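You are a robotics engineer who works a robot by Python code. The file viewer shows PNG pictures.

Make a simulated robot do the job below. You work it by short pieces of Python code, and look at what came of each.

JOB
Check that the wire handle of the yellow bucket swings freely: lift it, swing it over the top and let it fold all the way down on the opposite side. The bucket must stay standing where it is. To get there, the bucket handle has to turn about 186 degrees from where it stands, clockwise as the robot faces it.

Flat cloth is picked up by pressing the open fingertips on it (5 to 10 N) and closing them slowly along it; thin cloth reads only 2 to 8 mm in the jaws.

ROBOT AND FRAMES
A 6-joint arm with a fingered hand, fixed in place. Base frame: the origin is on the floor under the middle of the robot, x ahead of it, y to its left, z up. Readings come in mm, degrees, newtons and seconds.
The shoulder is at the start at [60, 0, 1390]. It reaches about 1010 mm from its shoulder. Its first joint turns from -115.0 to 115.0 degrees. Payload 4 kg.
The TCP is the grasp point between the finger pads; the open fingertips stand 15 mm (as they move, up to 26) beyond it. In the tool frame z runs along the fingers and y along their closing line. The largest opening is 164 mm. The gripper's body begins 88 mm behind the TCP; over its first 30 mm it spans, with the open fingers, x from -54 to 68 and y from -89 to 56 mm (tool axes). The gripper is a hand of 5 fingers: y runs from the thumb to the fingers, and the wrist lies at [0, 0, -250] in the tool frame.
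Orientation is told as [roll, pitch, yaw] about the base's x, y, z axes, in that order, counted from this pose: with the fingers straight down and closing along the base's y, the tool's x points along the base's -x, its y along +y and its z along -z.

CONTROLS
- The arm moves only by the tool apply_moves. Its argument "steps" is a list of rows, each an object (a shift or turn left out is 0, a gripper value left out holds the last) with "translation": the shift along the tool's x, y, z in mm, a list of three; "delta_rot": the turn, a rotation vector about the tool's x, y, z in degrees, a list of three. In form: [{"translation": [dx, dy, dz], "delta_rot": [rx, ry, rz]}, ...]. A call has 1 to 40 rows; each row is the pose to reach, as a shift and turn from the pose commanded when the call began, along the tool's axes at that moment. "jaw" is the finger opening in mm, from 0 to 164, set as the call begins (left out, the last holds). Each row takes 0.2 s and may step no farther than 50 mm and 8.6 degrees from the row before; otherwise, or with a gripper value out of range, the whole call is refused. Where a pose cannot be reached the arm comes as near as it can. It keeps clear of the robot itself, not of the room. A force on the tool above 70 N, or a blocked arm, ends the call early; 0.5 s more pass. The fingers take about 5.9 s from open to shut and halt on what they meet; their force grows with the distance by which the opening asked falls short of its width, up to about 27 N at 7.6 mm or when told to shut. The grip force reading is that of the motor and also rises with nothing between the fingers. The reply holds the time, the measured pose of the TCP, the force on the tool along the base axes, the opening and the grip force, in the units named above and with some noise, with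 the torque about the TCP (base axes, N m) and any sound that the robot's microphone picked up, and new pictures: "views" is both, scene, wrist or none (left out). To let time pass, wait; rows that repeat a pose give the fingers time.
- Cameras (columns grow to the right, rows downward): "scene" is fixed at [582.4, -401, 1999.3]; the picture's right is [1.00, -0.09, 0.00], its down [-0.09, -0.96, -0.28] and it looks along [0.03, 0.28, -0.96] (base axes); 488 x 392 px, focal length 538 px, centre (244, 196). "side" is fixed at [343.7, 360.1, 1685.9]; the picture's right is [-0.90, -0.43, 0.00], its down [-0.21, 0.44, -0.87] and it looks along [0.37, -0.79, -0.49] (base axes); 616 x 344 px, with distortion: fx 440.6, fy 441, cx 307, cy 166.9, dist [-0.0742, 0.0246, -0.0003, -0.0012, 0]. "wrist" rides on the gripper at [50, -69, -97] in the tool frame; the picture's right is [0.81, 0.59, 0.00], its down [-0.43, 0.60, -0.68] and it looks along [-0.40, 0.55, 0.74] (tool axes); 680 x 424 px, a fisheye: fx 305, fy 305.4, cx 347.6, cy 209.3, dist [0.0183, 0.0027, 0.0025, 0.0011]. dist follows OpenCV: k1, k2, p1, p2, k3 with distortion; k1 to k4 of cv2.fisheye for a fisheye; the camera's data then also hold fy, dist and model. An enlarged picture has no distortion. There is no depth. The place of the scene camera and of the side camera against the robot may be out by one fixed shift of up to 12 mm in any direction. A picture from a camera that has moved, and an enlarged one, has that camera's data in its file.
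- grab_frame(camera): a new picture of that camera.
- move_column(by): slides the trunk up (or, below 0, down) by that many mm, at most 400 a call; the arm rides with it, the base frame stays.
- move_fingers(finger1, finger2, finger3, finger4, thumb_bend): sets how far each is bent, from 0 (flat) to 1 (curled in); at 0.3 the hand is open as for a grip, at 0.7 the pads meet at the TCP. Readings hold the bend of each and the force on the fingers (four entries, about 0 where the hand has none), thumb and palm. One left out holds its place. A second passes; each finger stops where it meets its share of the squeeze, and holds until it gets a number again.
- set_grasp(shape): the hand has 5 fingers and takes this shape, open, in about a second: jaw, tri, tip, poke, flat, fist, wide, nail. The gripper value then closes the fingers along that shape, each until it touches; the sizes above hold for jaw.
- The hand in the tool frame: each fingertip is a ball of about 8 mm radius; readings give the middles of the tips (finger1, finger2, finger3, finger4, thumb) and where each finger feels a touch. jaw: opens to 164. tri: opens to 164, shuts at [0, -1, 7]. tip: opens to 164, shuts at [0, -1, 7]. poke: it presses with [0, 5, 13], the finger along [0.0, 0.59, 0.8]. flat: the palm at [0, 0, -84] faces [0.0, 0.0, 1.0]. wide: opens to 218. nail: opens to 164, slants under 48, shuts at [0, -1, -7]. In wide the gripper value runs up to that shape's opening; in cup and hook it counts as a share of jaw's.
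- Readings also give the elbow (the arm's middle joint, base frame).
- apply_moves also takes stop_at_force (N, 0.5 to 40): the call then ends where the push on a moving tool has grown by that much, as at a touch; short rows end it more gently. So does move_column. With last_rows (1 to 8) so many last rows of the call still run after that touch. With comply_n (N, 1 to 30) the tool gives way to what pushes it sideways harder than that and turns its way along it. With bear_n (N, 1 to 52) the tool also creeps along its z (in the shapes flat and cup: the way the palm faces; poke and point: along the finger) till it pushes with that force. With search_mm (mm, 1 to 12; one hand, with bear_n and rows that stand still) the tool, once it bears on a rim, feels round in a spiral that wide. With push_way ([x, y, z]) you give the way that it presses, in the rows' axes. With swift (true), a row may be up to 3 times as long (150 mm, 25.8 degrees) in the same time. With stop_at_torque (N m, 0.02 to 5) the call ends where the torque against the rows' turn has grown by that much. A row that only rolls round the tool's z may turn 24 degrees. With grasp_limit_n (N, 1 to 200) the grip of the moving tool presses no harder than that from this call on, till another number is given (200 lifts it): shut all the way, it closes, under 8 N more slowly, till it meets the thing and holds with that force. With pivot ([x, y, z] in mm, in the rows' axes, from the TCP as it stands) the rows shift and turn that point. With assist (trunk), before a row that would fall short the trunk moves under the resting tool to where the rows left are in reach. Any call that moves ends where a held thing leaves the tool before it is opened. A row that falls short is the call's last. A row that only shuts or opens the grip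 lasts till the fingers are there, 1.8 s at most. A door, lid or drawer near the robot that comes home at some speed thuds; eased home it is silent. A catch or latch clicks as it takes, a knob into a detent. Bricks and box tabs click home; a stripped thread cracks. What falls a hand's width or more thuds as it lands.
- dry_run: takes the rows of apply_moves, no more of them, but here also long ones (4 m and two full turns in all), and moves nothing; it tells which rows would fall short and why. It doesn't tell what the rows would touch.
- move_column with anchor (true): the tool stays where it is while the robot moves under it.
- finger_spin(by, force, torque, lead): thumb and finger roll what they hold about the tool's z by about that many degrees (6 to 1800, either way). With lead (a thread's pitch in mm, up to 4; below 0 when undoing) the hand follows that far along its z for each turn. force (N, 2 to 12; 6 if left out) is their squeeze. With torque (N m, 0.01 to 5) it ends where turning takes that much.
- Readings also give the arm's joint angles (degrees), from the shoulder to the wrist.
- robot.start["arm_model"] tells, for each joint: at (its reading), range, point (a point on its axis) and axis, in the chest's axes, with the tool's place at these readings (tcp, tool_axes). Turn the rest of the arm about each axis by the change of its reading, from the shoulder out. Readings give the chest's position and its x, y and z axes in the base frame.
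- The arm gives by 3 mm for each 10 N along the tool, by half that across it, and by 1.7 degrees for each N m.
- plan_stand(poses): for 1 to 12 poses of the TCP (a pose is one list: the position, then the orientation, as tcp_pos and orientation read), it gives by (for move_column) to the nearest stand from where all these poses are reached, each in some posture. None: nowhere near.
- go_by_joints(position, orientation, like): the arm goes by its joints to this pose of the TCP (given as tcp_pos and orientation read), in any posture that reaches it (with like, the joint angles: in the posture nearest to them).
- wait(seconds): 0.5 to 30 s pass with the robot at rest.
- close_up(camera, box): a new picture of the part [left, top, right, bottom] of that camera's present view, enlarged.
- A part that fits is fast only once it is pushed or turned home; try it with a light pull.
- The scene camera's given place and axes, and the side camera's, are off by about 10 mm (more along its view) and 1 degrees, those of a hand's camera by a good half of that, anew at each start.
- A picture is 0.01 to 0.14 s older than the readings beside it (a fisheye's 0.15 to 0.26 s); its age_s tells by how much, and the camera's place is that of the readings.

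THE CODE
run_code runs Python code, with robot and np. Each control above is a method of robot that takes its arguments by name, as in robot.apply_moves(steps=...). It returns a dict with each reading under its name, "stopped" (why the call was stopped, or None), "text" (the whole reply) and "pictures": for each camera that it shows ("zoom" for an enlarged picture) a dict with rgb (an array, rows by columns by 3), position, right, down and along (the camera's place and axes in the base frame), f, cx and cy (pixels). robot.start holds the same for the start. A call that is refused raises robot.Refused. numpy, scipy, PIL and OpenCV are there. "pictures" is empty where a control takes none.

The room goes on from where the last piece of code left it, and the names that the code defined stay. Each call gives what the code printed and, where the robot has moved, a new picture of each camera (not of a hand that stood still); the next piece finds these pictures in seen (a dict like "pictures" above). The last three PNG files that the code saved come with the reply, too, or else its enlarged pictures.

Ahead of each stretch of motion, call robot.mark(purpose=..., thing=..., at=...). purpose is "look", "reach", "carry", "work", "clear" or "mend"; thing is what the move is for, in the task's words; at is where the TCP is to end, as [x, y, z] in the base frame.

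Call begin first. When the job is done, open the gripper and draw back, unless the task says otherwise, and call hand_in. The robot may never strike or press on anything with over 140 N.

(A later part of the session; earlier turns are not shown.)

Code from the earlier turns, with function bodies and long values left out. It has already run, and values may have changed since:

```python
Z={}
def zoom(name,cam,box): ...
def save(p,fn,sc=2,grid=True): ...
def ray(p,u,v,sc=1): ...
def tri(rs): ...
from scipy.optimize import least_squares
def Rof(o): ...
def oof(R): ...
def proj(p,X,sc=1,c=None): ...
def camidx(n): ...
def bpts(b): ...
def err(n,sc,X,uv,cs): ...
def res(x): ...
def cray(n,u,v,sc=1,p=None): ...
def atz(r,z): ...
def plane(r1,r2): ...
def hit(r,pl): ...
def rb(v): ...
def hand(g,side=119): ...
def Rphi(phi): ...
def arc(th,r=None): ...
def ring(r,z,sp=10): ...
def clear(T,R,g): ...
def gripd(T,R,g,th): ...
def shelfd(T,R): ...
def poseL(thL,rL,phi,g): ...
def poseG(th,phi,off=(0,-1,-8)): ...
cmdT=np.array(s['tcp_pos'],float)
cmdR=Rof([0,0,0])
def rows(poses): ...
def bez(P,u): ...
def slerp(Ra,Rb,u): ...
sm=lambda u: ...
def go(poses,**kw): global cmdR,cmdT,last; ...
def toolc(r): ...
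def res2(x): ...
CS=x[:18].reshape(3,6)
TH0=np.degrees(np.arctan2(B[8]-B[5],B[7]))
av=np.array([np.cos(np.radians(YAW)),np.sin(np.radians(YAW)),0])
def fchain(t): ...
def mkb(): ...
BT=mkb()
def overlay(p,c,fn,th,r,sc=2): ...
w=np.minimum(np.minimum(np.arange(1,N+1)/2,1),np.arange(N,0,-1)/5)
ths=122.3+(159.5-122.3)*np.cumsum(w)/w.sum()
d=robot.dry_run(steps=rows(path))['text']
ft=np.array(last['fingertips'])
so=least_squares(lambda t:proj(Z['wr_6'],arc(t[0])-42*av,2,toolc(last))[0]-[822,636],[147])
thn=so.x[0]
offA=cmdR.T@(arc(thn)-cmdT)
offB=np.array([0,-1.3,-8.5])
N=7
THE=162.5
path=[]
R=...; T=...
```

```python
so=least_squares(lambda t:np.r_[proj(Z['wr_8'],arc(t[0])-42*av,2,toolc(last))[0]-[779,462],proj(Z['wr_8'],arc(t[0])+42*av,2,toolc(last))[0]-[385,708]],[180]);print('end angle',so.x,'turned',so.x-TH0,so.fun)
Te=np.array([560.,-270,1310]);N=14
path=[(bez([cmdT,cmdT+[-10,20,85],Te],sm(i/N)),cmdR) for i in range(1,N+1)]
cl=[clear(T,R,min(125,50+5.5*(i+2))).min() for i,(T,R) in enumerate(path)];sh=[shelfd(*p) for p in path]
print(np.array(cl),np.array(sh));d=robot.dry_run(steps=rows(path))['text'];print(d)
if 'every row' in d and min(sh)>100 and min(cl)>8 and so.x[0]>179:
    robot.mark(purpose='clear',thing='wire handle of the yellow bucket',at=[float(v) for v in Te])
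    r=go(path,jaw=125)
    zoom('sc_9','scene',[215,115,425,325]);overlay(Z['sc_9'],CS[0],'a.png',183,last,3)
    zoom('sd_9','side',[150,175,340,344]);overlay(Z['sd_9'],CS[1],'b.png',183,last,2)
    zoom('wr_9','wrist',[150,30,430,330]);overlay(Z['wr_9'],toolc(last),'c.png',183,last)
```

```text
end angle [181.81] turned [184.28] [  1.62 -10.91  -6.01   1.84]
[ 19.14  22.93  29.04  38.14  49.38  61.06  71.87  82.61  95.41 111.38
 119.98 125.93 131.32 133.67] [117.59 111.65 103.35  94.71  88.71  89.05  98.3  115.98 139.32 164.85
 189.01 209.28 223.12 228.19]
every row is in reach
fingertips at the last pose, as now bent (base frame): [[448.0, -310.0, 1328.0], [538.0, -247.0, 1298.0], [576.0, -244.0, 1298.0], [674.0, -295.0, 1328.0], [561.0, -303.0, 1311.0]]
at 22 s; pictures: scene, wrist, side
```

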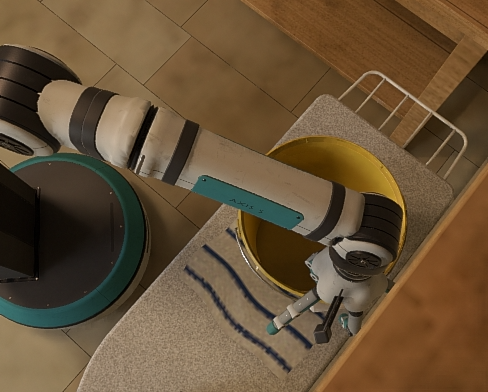

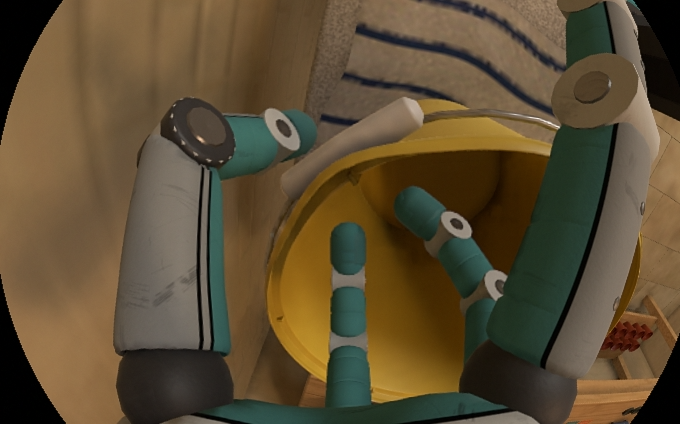

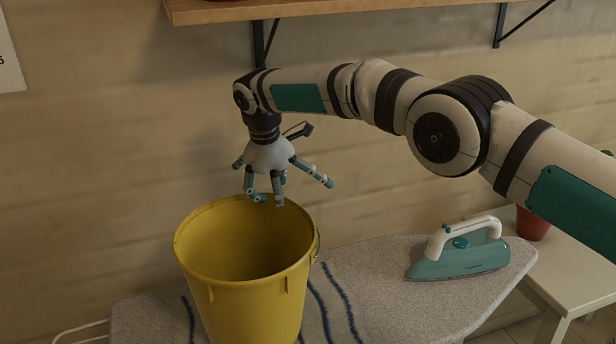

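```python
Te=np.array([530.,-270,1300]);N=14
path=[(bez([cmdT,cmdT+[-35,40,55],Te],sm(i/N)),cmdR) for i in range(1,N+1)]
cl=[clear(T,R,min(125,50+5.5*(i+2))).min() for i,(T,R) in enumerate(path)];sh=[shelfd(*p) for p in path]
print(np.array(cl),np.array(sh));d=robot.dry_run(steps=rows(path))['text'];print(d)
if 'every row' in d and min(sh)>100 and min(cl)>8:
    robot.mark(purpose='clear',thing='wire handle of the yellow bucket',at=[float(v) for v in Te])
    r=go(path,jaw=125)
    zoom('sc_9','scene',[215,115,425,325]);overlay(Z['sc_9'],CS[0],'a.png',183,last,3)
    zoom('sd_9','side',[150,175,340,344]);overlay(Z['sd_9'],CS[1],'b.png',183,last,2)
    zoom('wr_9','wrist',[150,30,430,330]);overlay(Z['wr_9'],toolc(last),'c.png',183,last)
```

```text
[ 19.23  22.86  27.66  33.8   40.13  45.54  51.89  63.42  82.14  93.36
 104.06 116.41 126.32 130.36] [118.67 115.74 111.96 108.83 108.52 113.33 124.71 142.38 164.59 188.78
 212.14 231.53 244.63 249.4 ]
every row is in reach
fingertips at the last pose, as now bent (base frame): [[418.0, -310.0, 1317.0], [508.0, -247.0, 1288.0], [546.0, -244.0, 1288.0], [644.0, -295.0, 1318.0], [531.0, -303.0, 1300.0]]
time: 26.2
tcp_pos: [529.2, -271.2, 1299.0]
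orientation: [-12.8, -0.2, 4.1]
contact_force: [0.5, -0.3, 0.5]
wrist_torque: [0.0, -0.01, -0.01]
finger_gap: 124.2
grip_force: 0.0
shape: tri
bend: [0.0, 0.4, 0.4, 0.0, 0.4]
finger forces: [0.1, 0.1, 0.0, 0.0, 0.1, 0.0]
fingertips: [[113.1, -35.7, -11.4], [40.6, 56.9, 6.9], [-41.2, 56.8, 6.0], [-112.2, -36.8, -11.6], [0.1, -68.9, 7.4]]
joint angles: [25.0, 17.3, 0.0, 103.2, -13.6, 53.8, -111.6]
elbow: [186.6, -60.0, 1715.2]
joints allow a turn about the tool's z of: [280.0, -60.0]
trunk travel left (down, up): [-918.0, 72.0]
chest position: [2.4, 0.7, 1390.4]
chest axes: [[1.0, 0.0, -0.0012], [0.0, 1.0, 0.0], [0.0012, 0.0, 1.0]]
aim [ 530. -270. 1300.] [-12.5    0.     3.95]
at 26 s; pictures: scene, wrist, side, a.png, b.png, c.png
```

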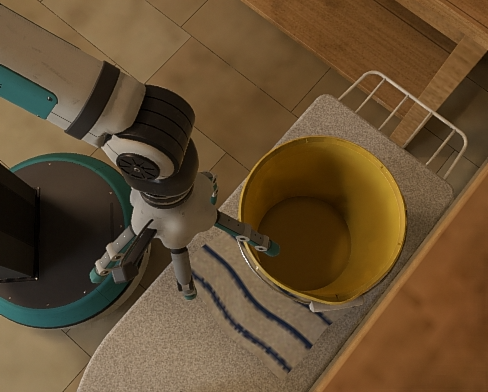

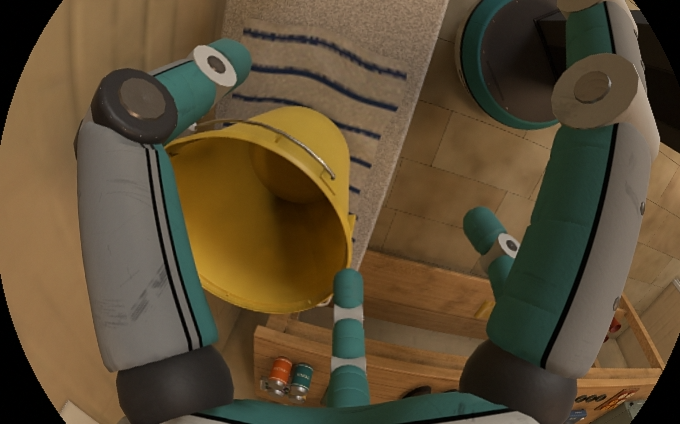

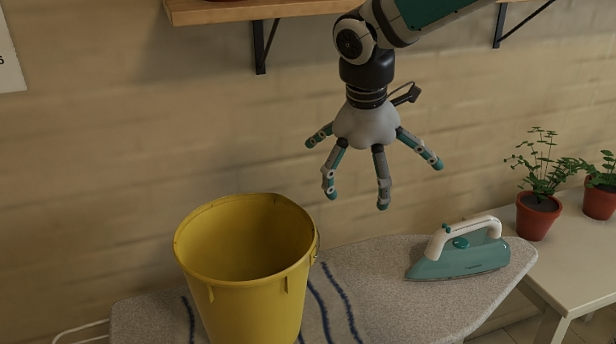

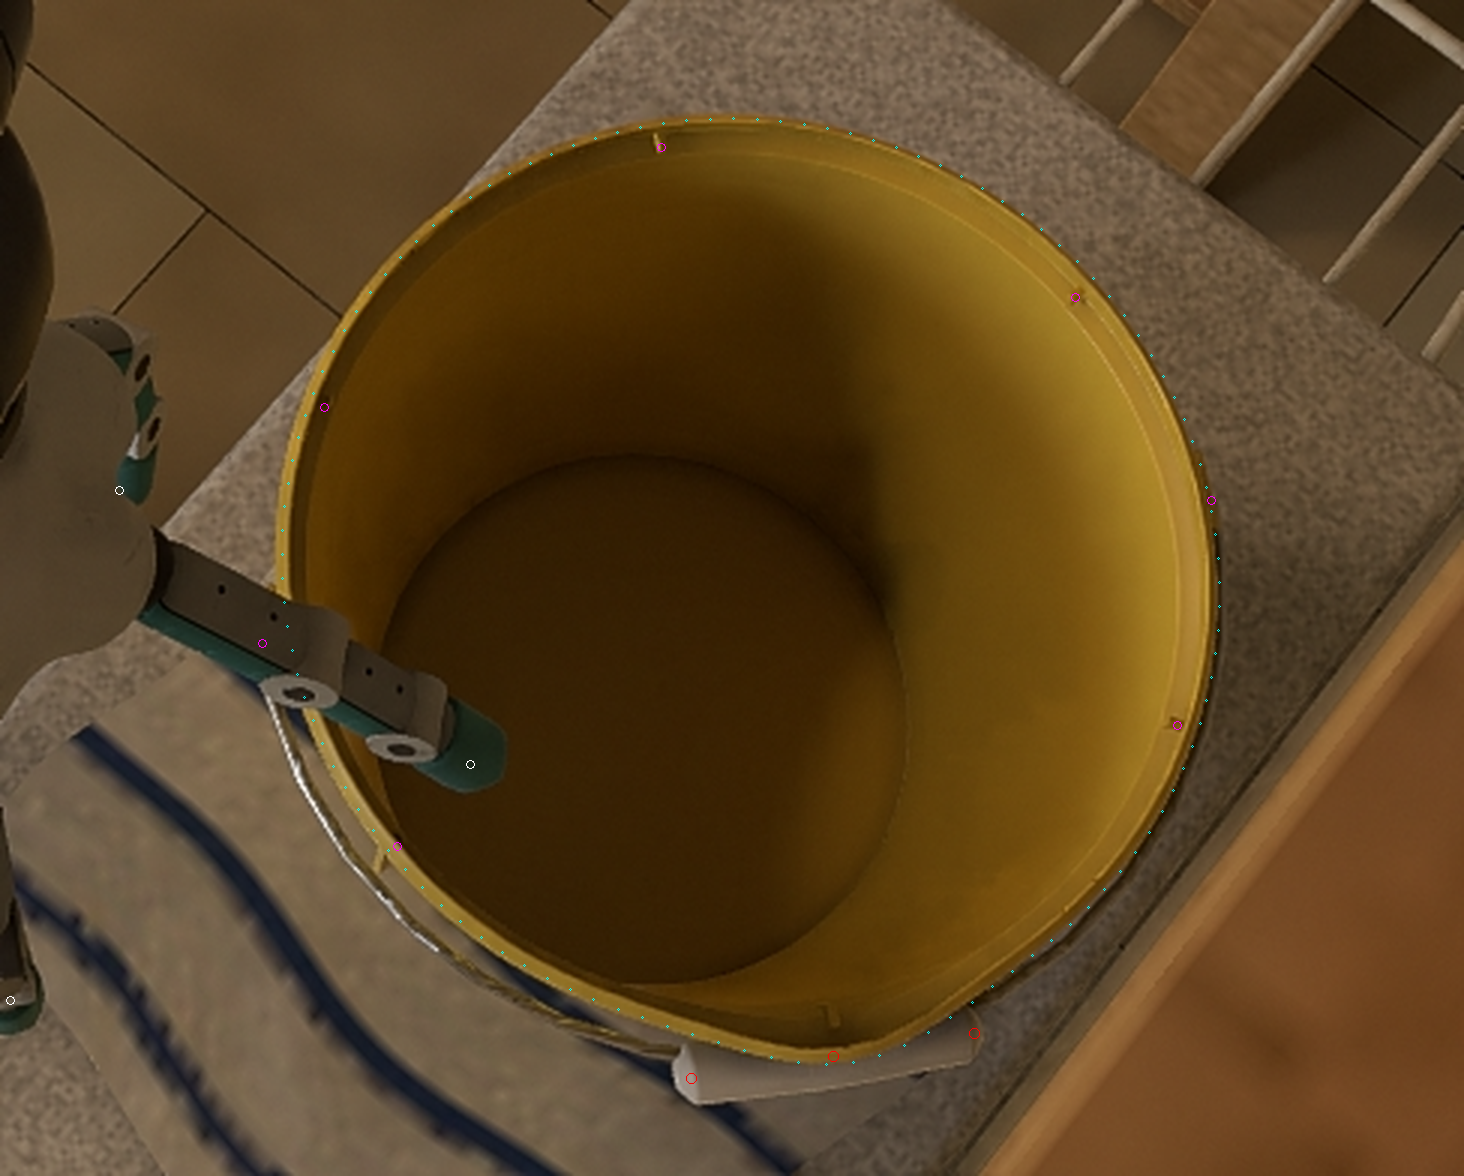

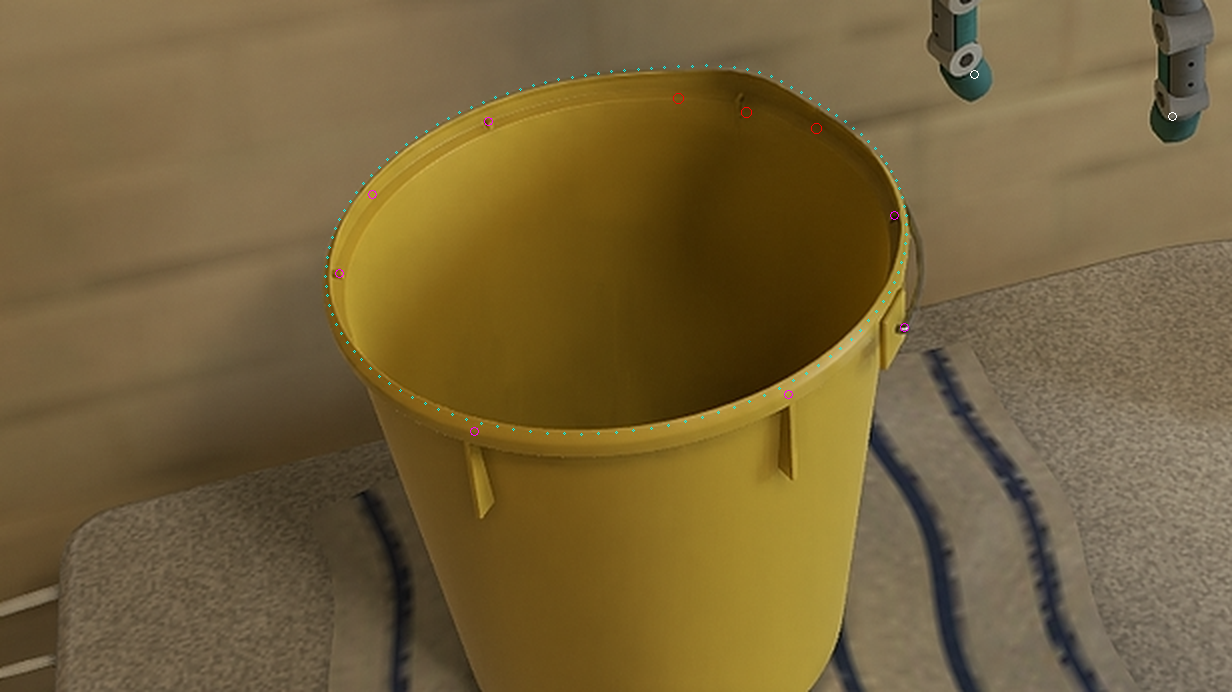

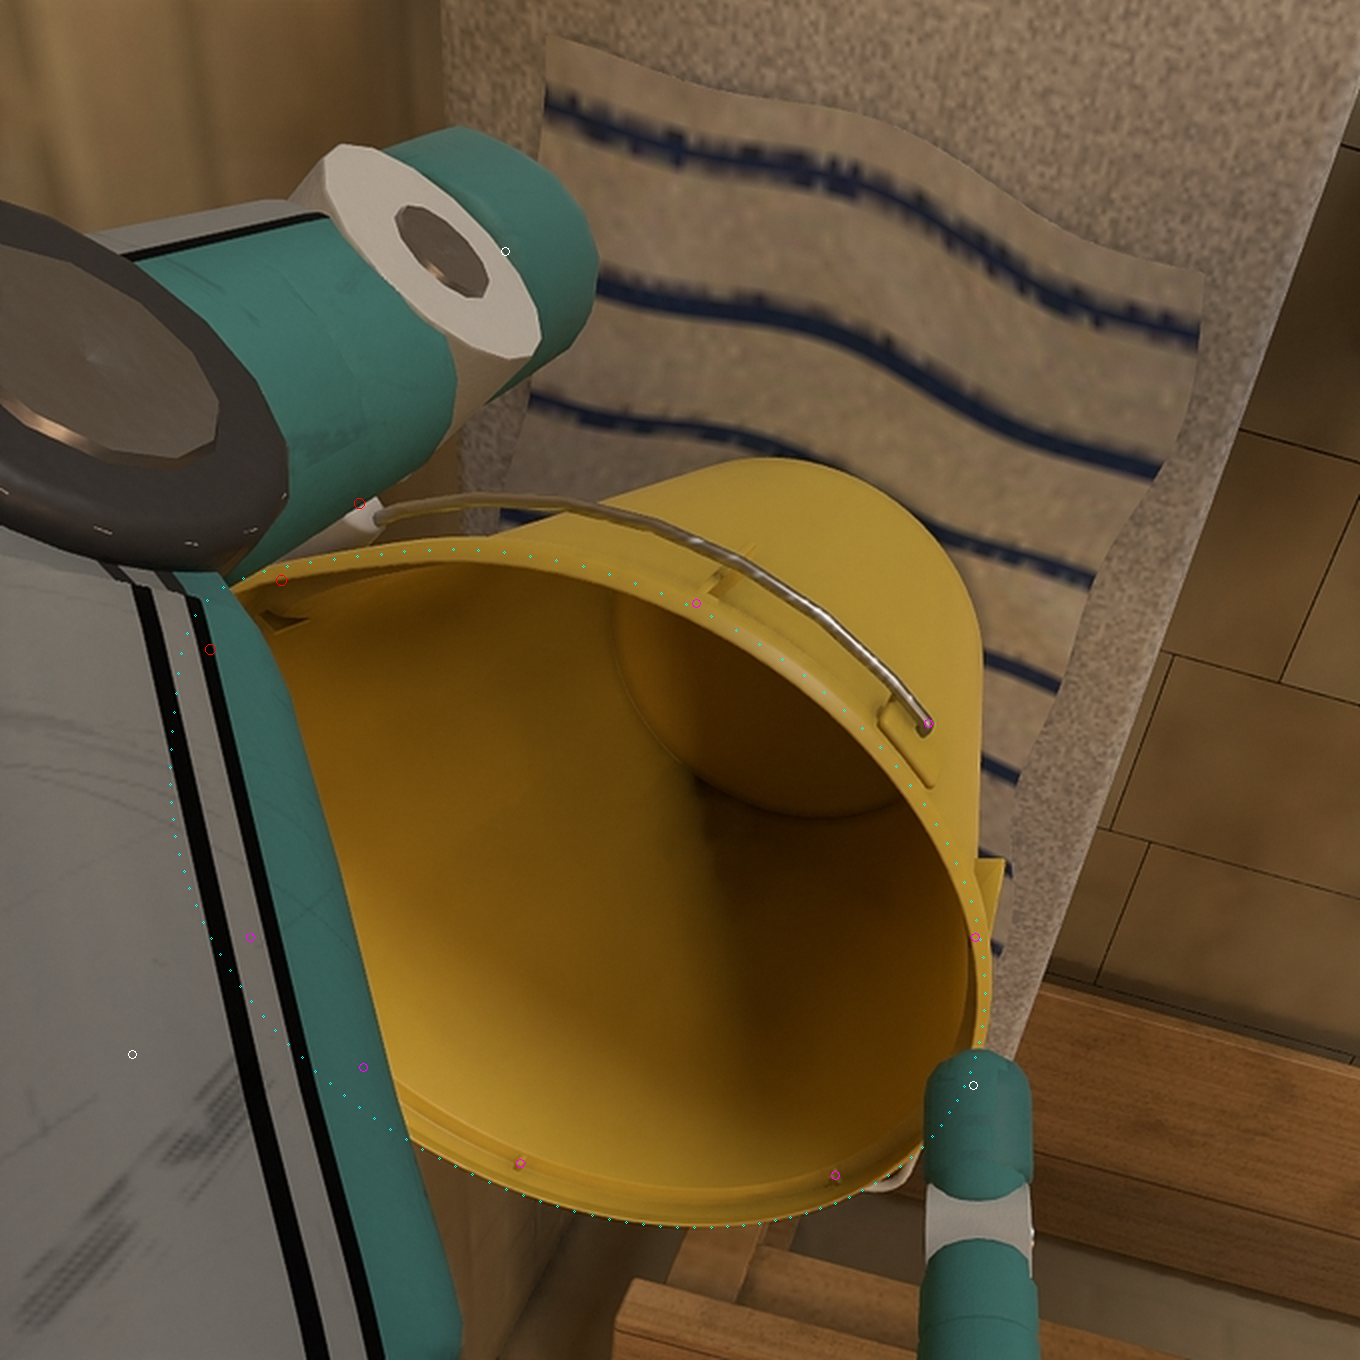

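Request:
hand_in()

```text
Handed in.
```

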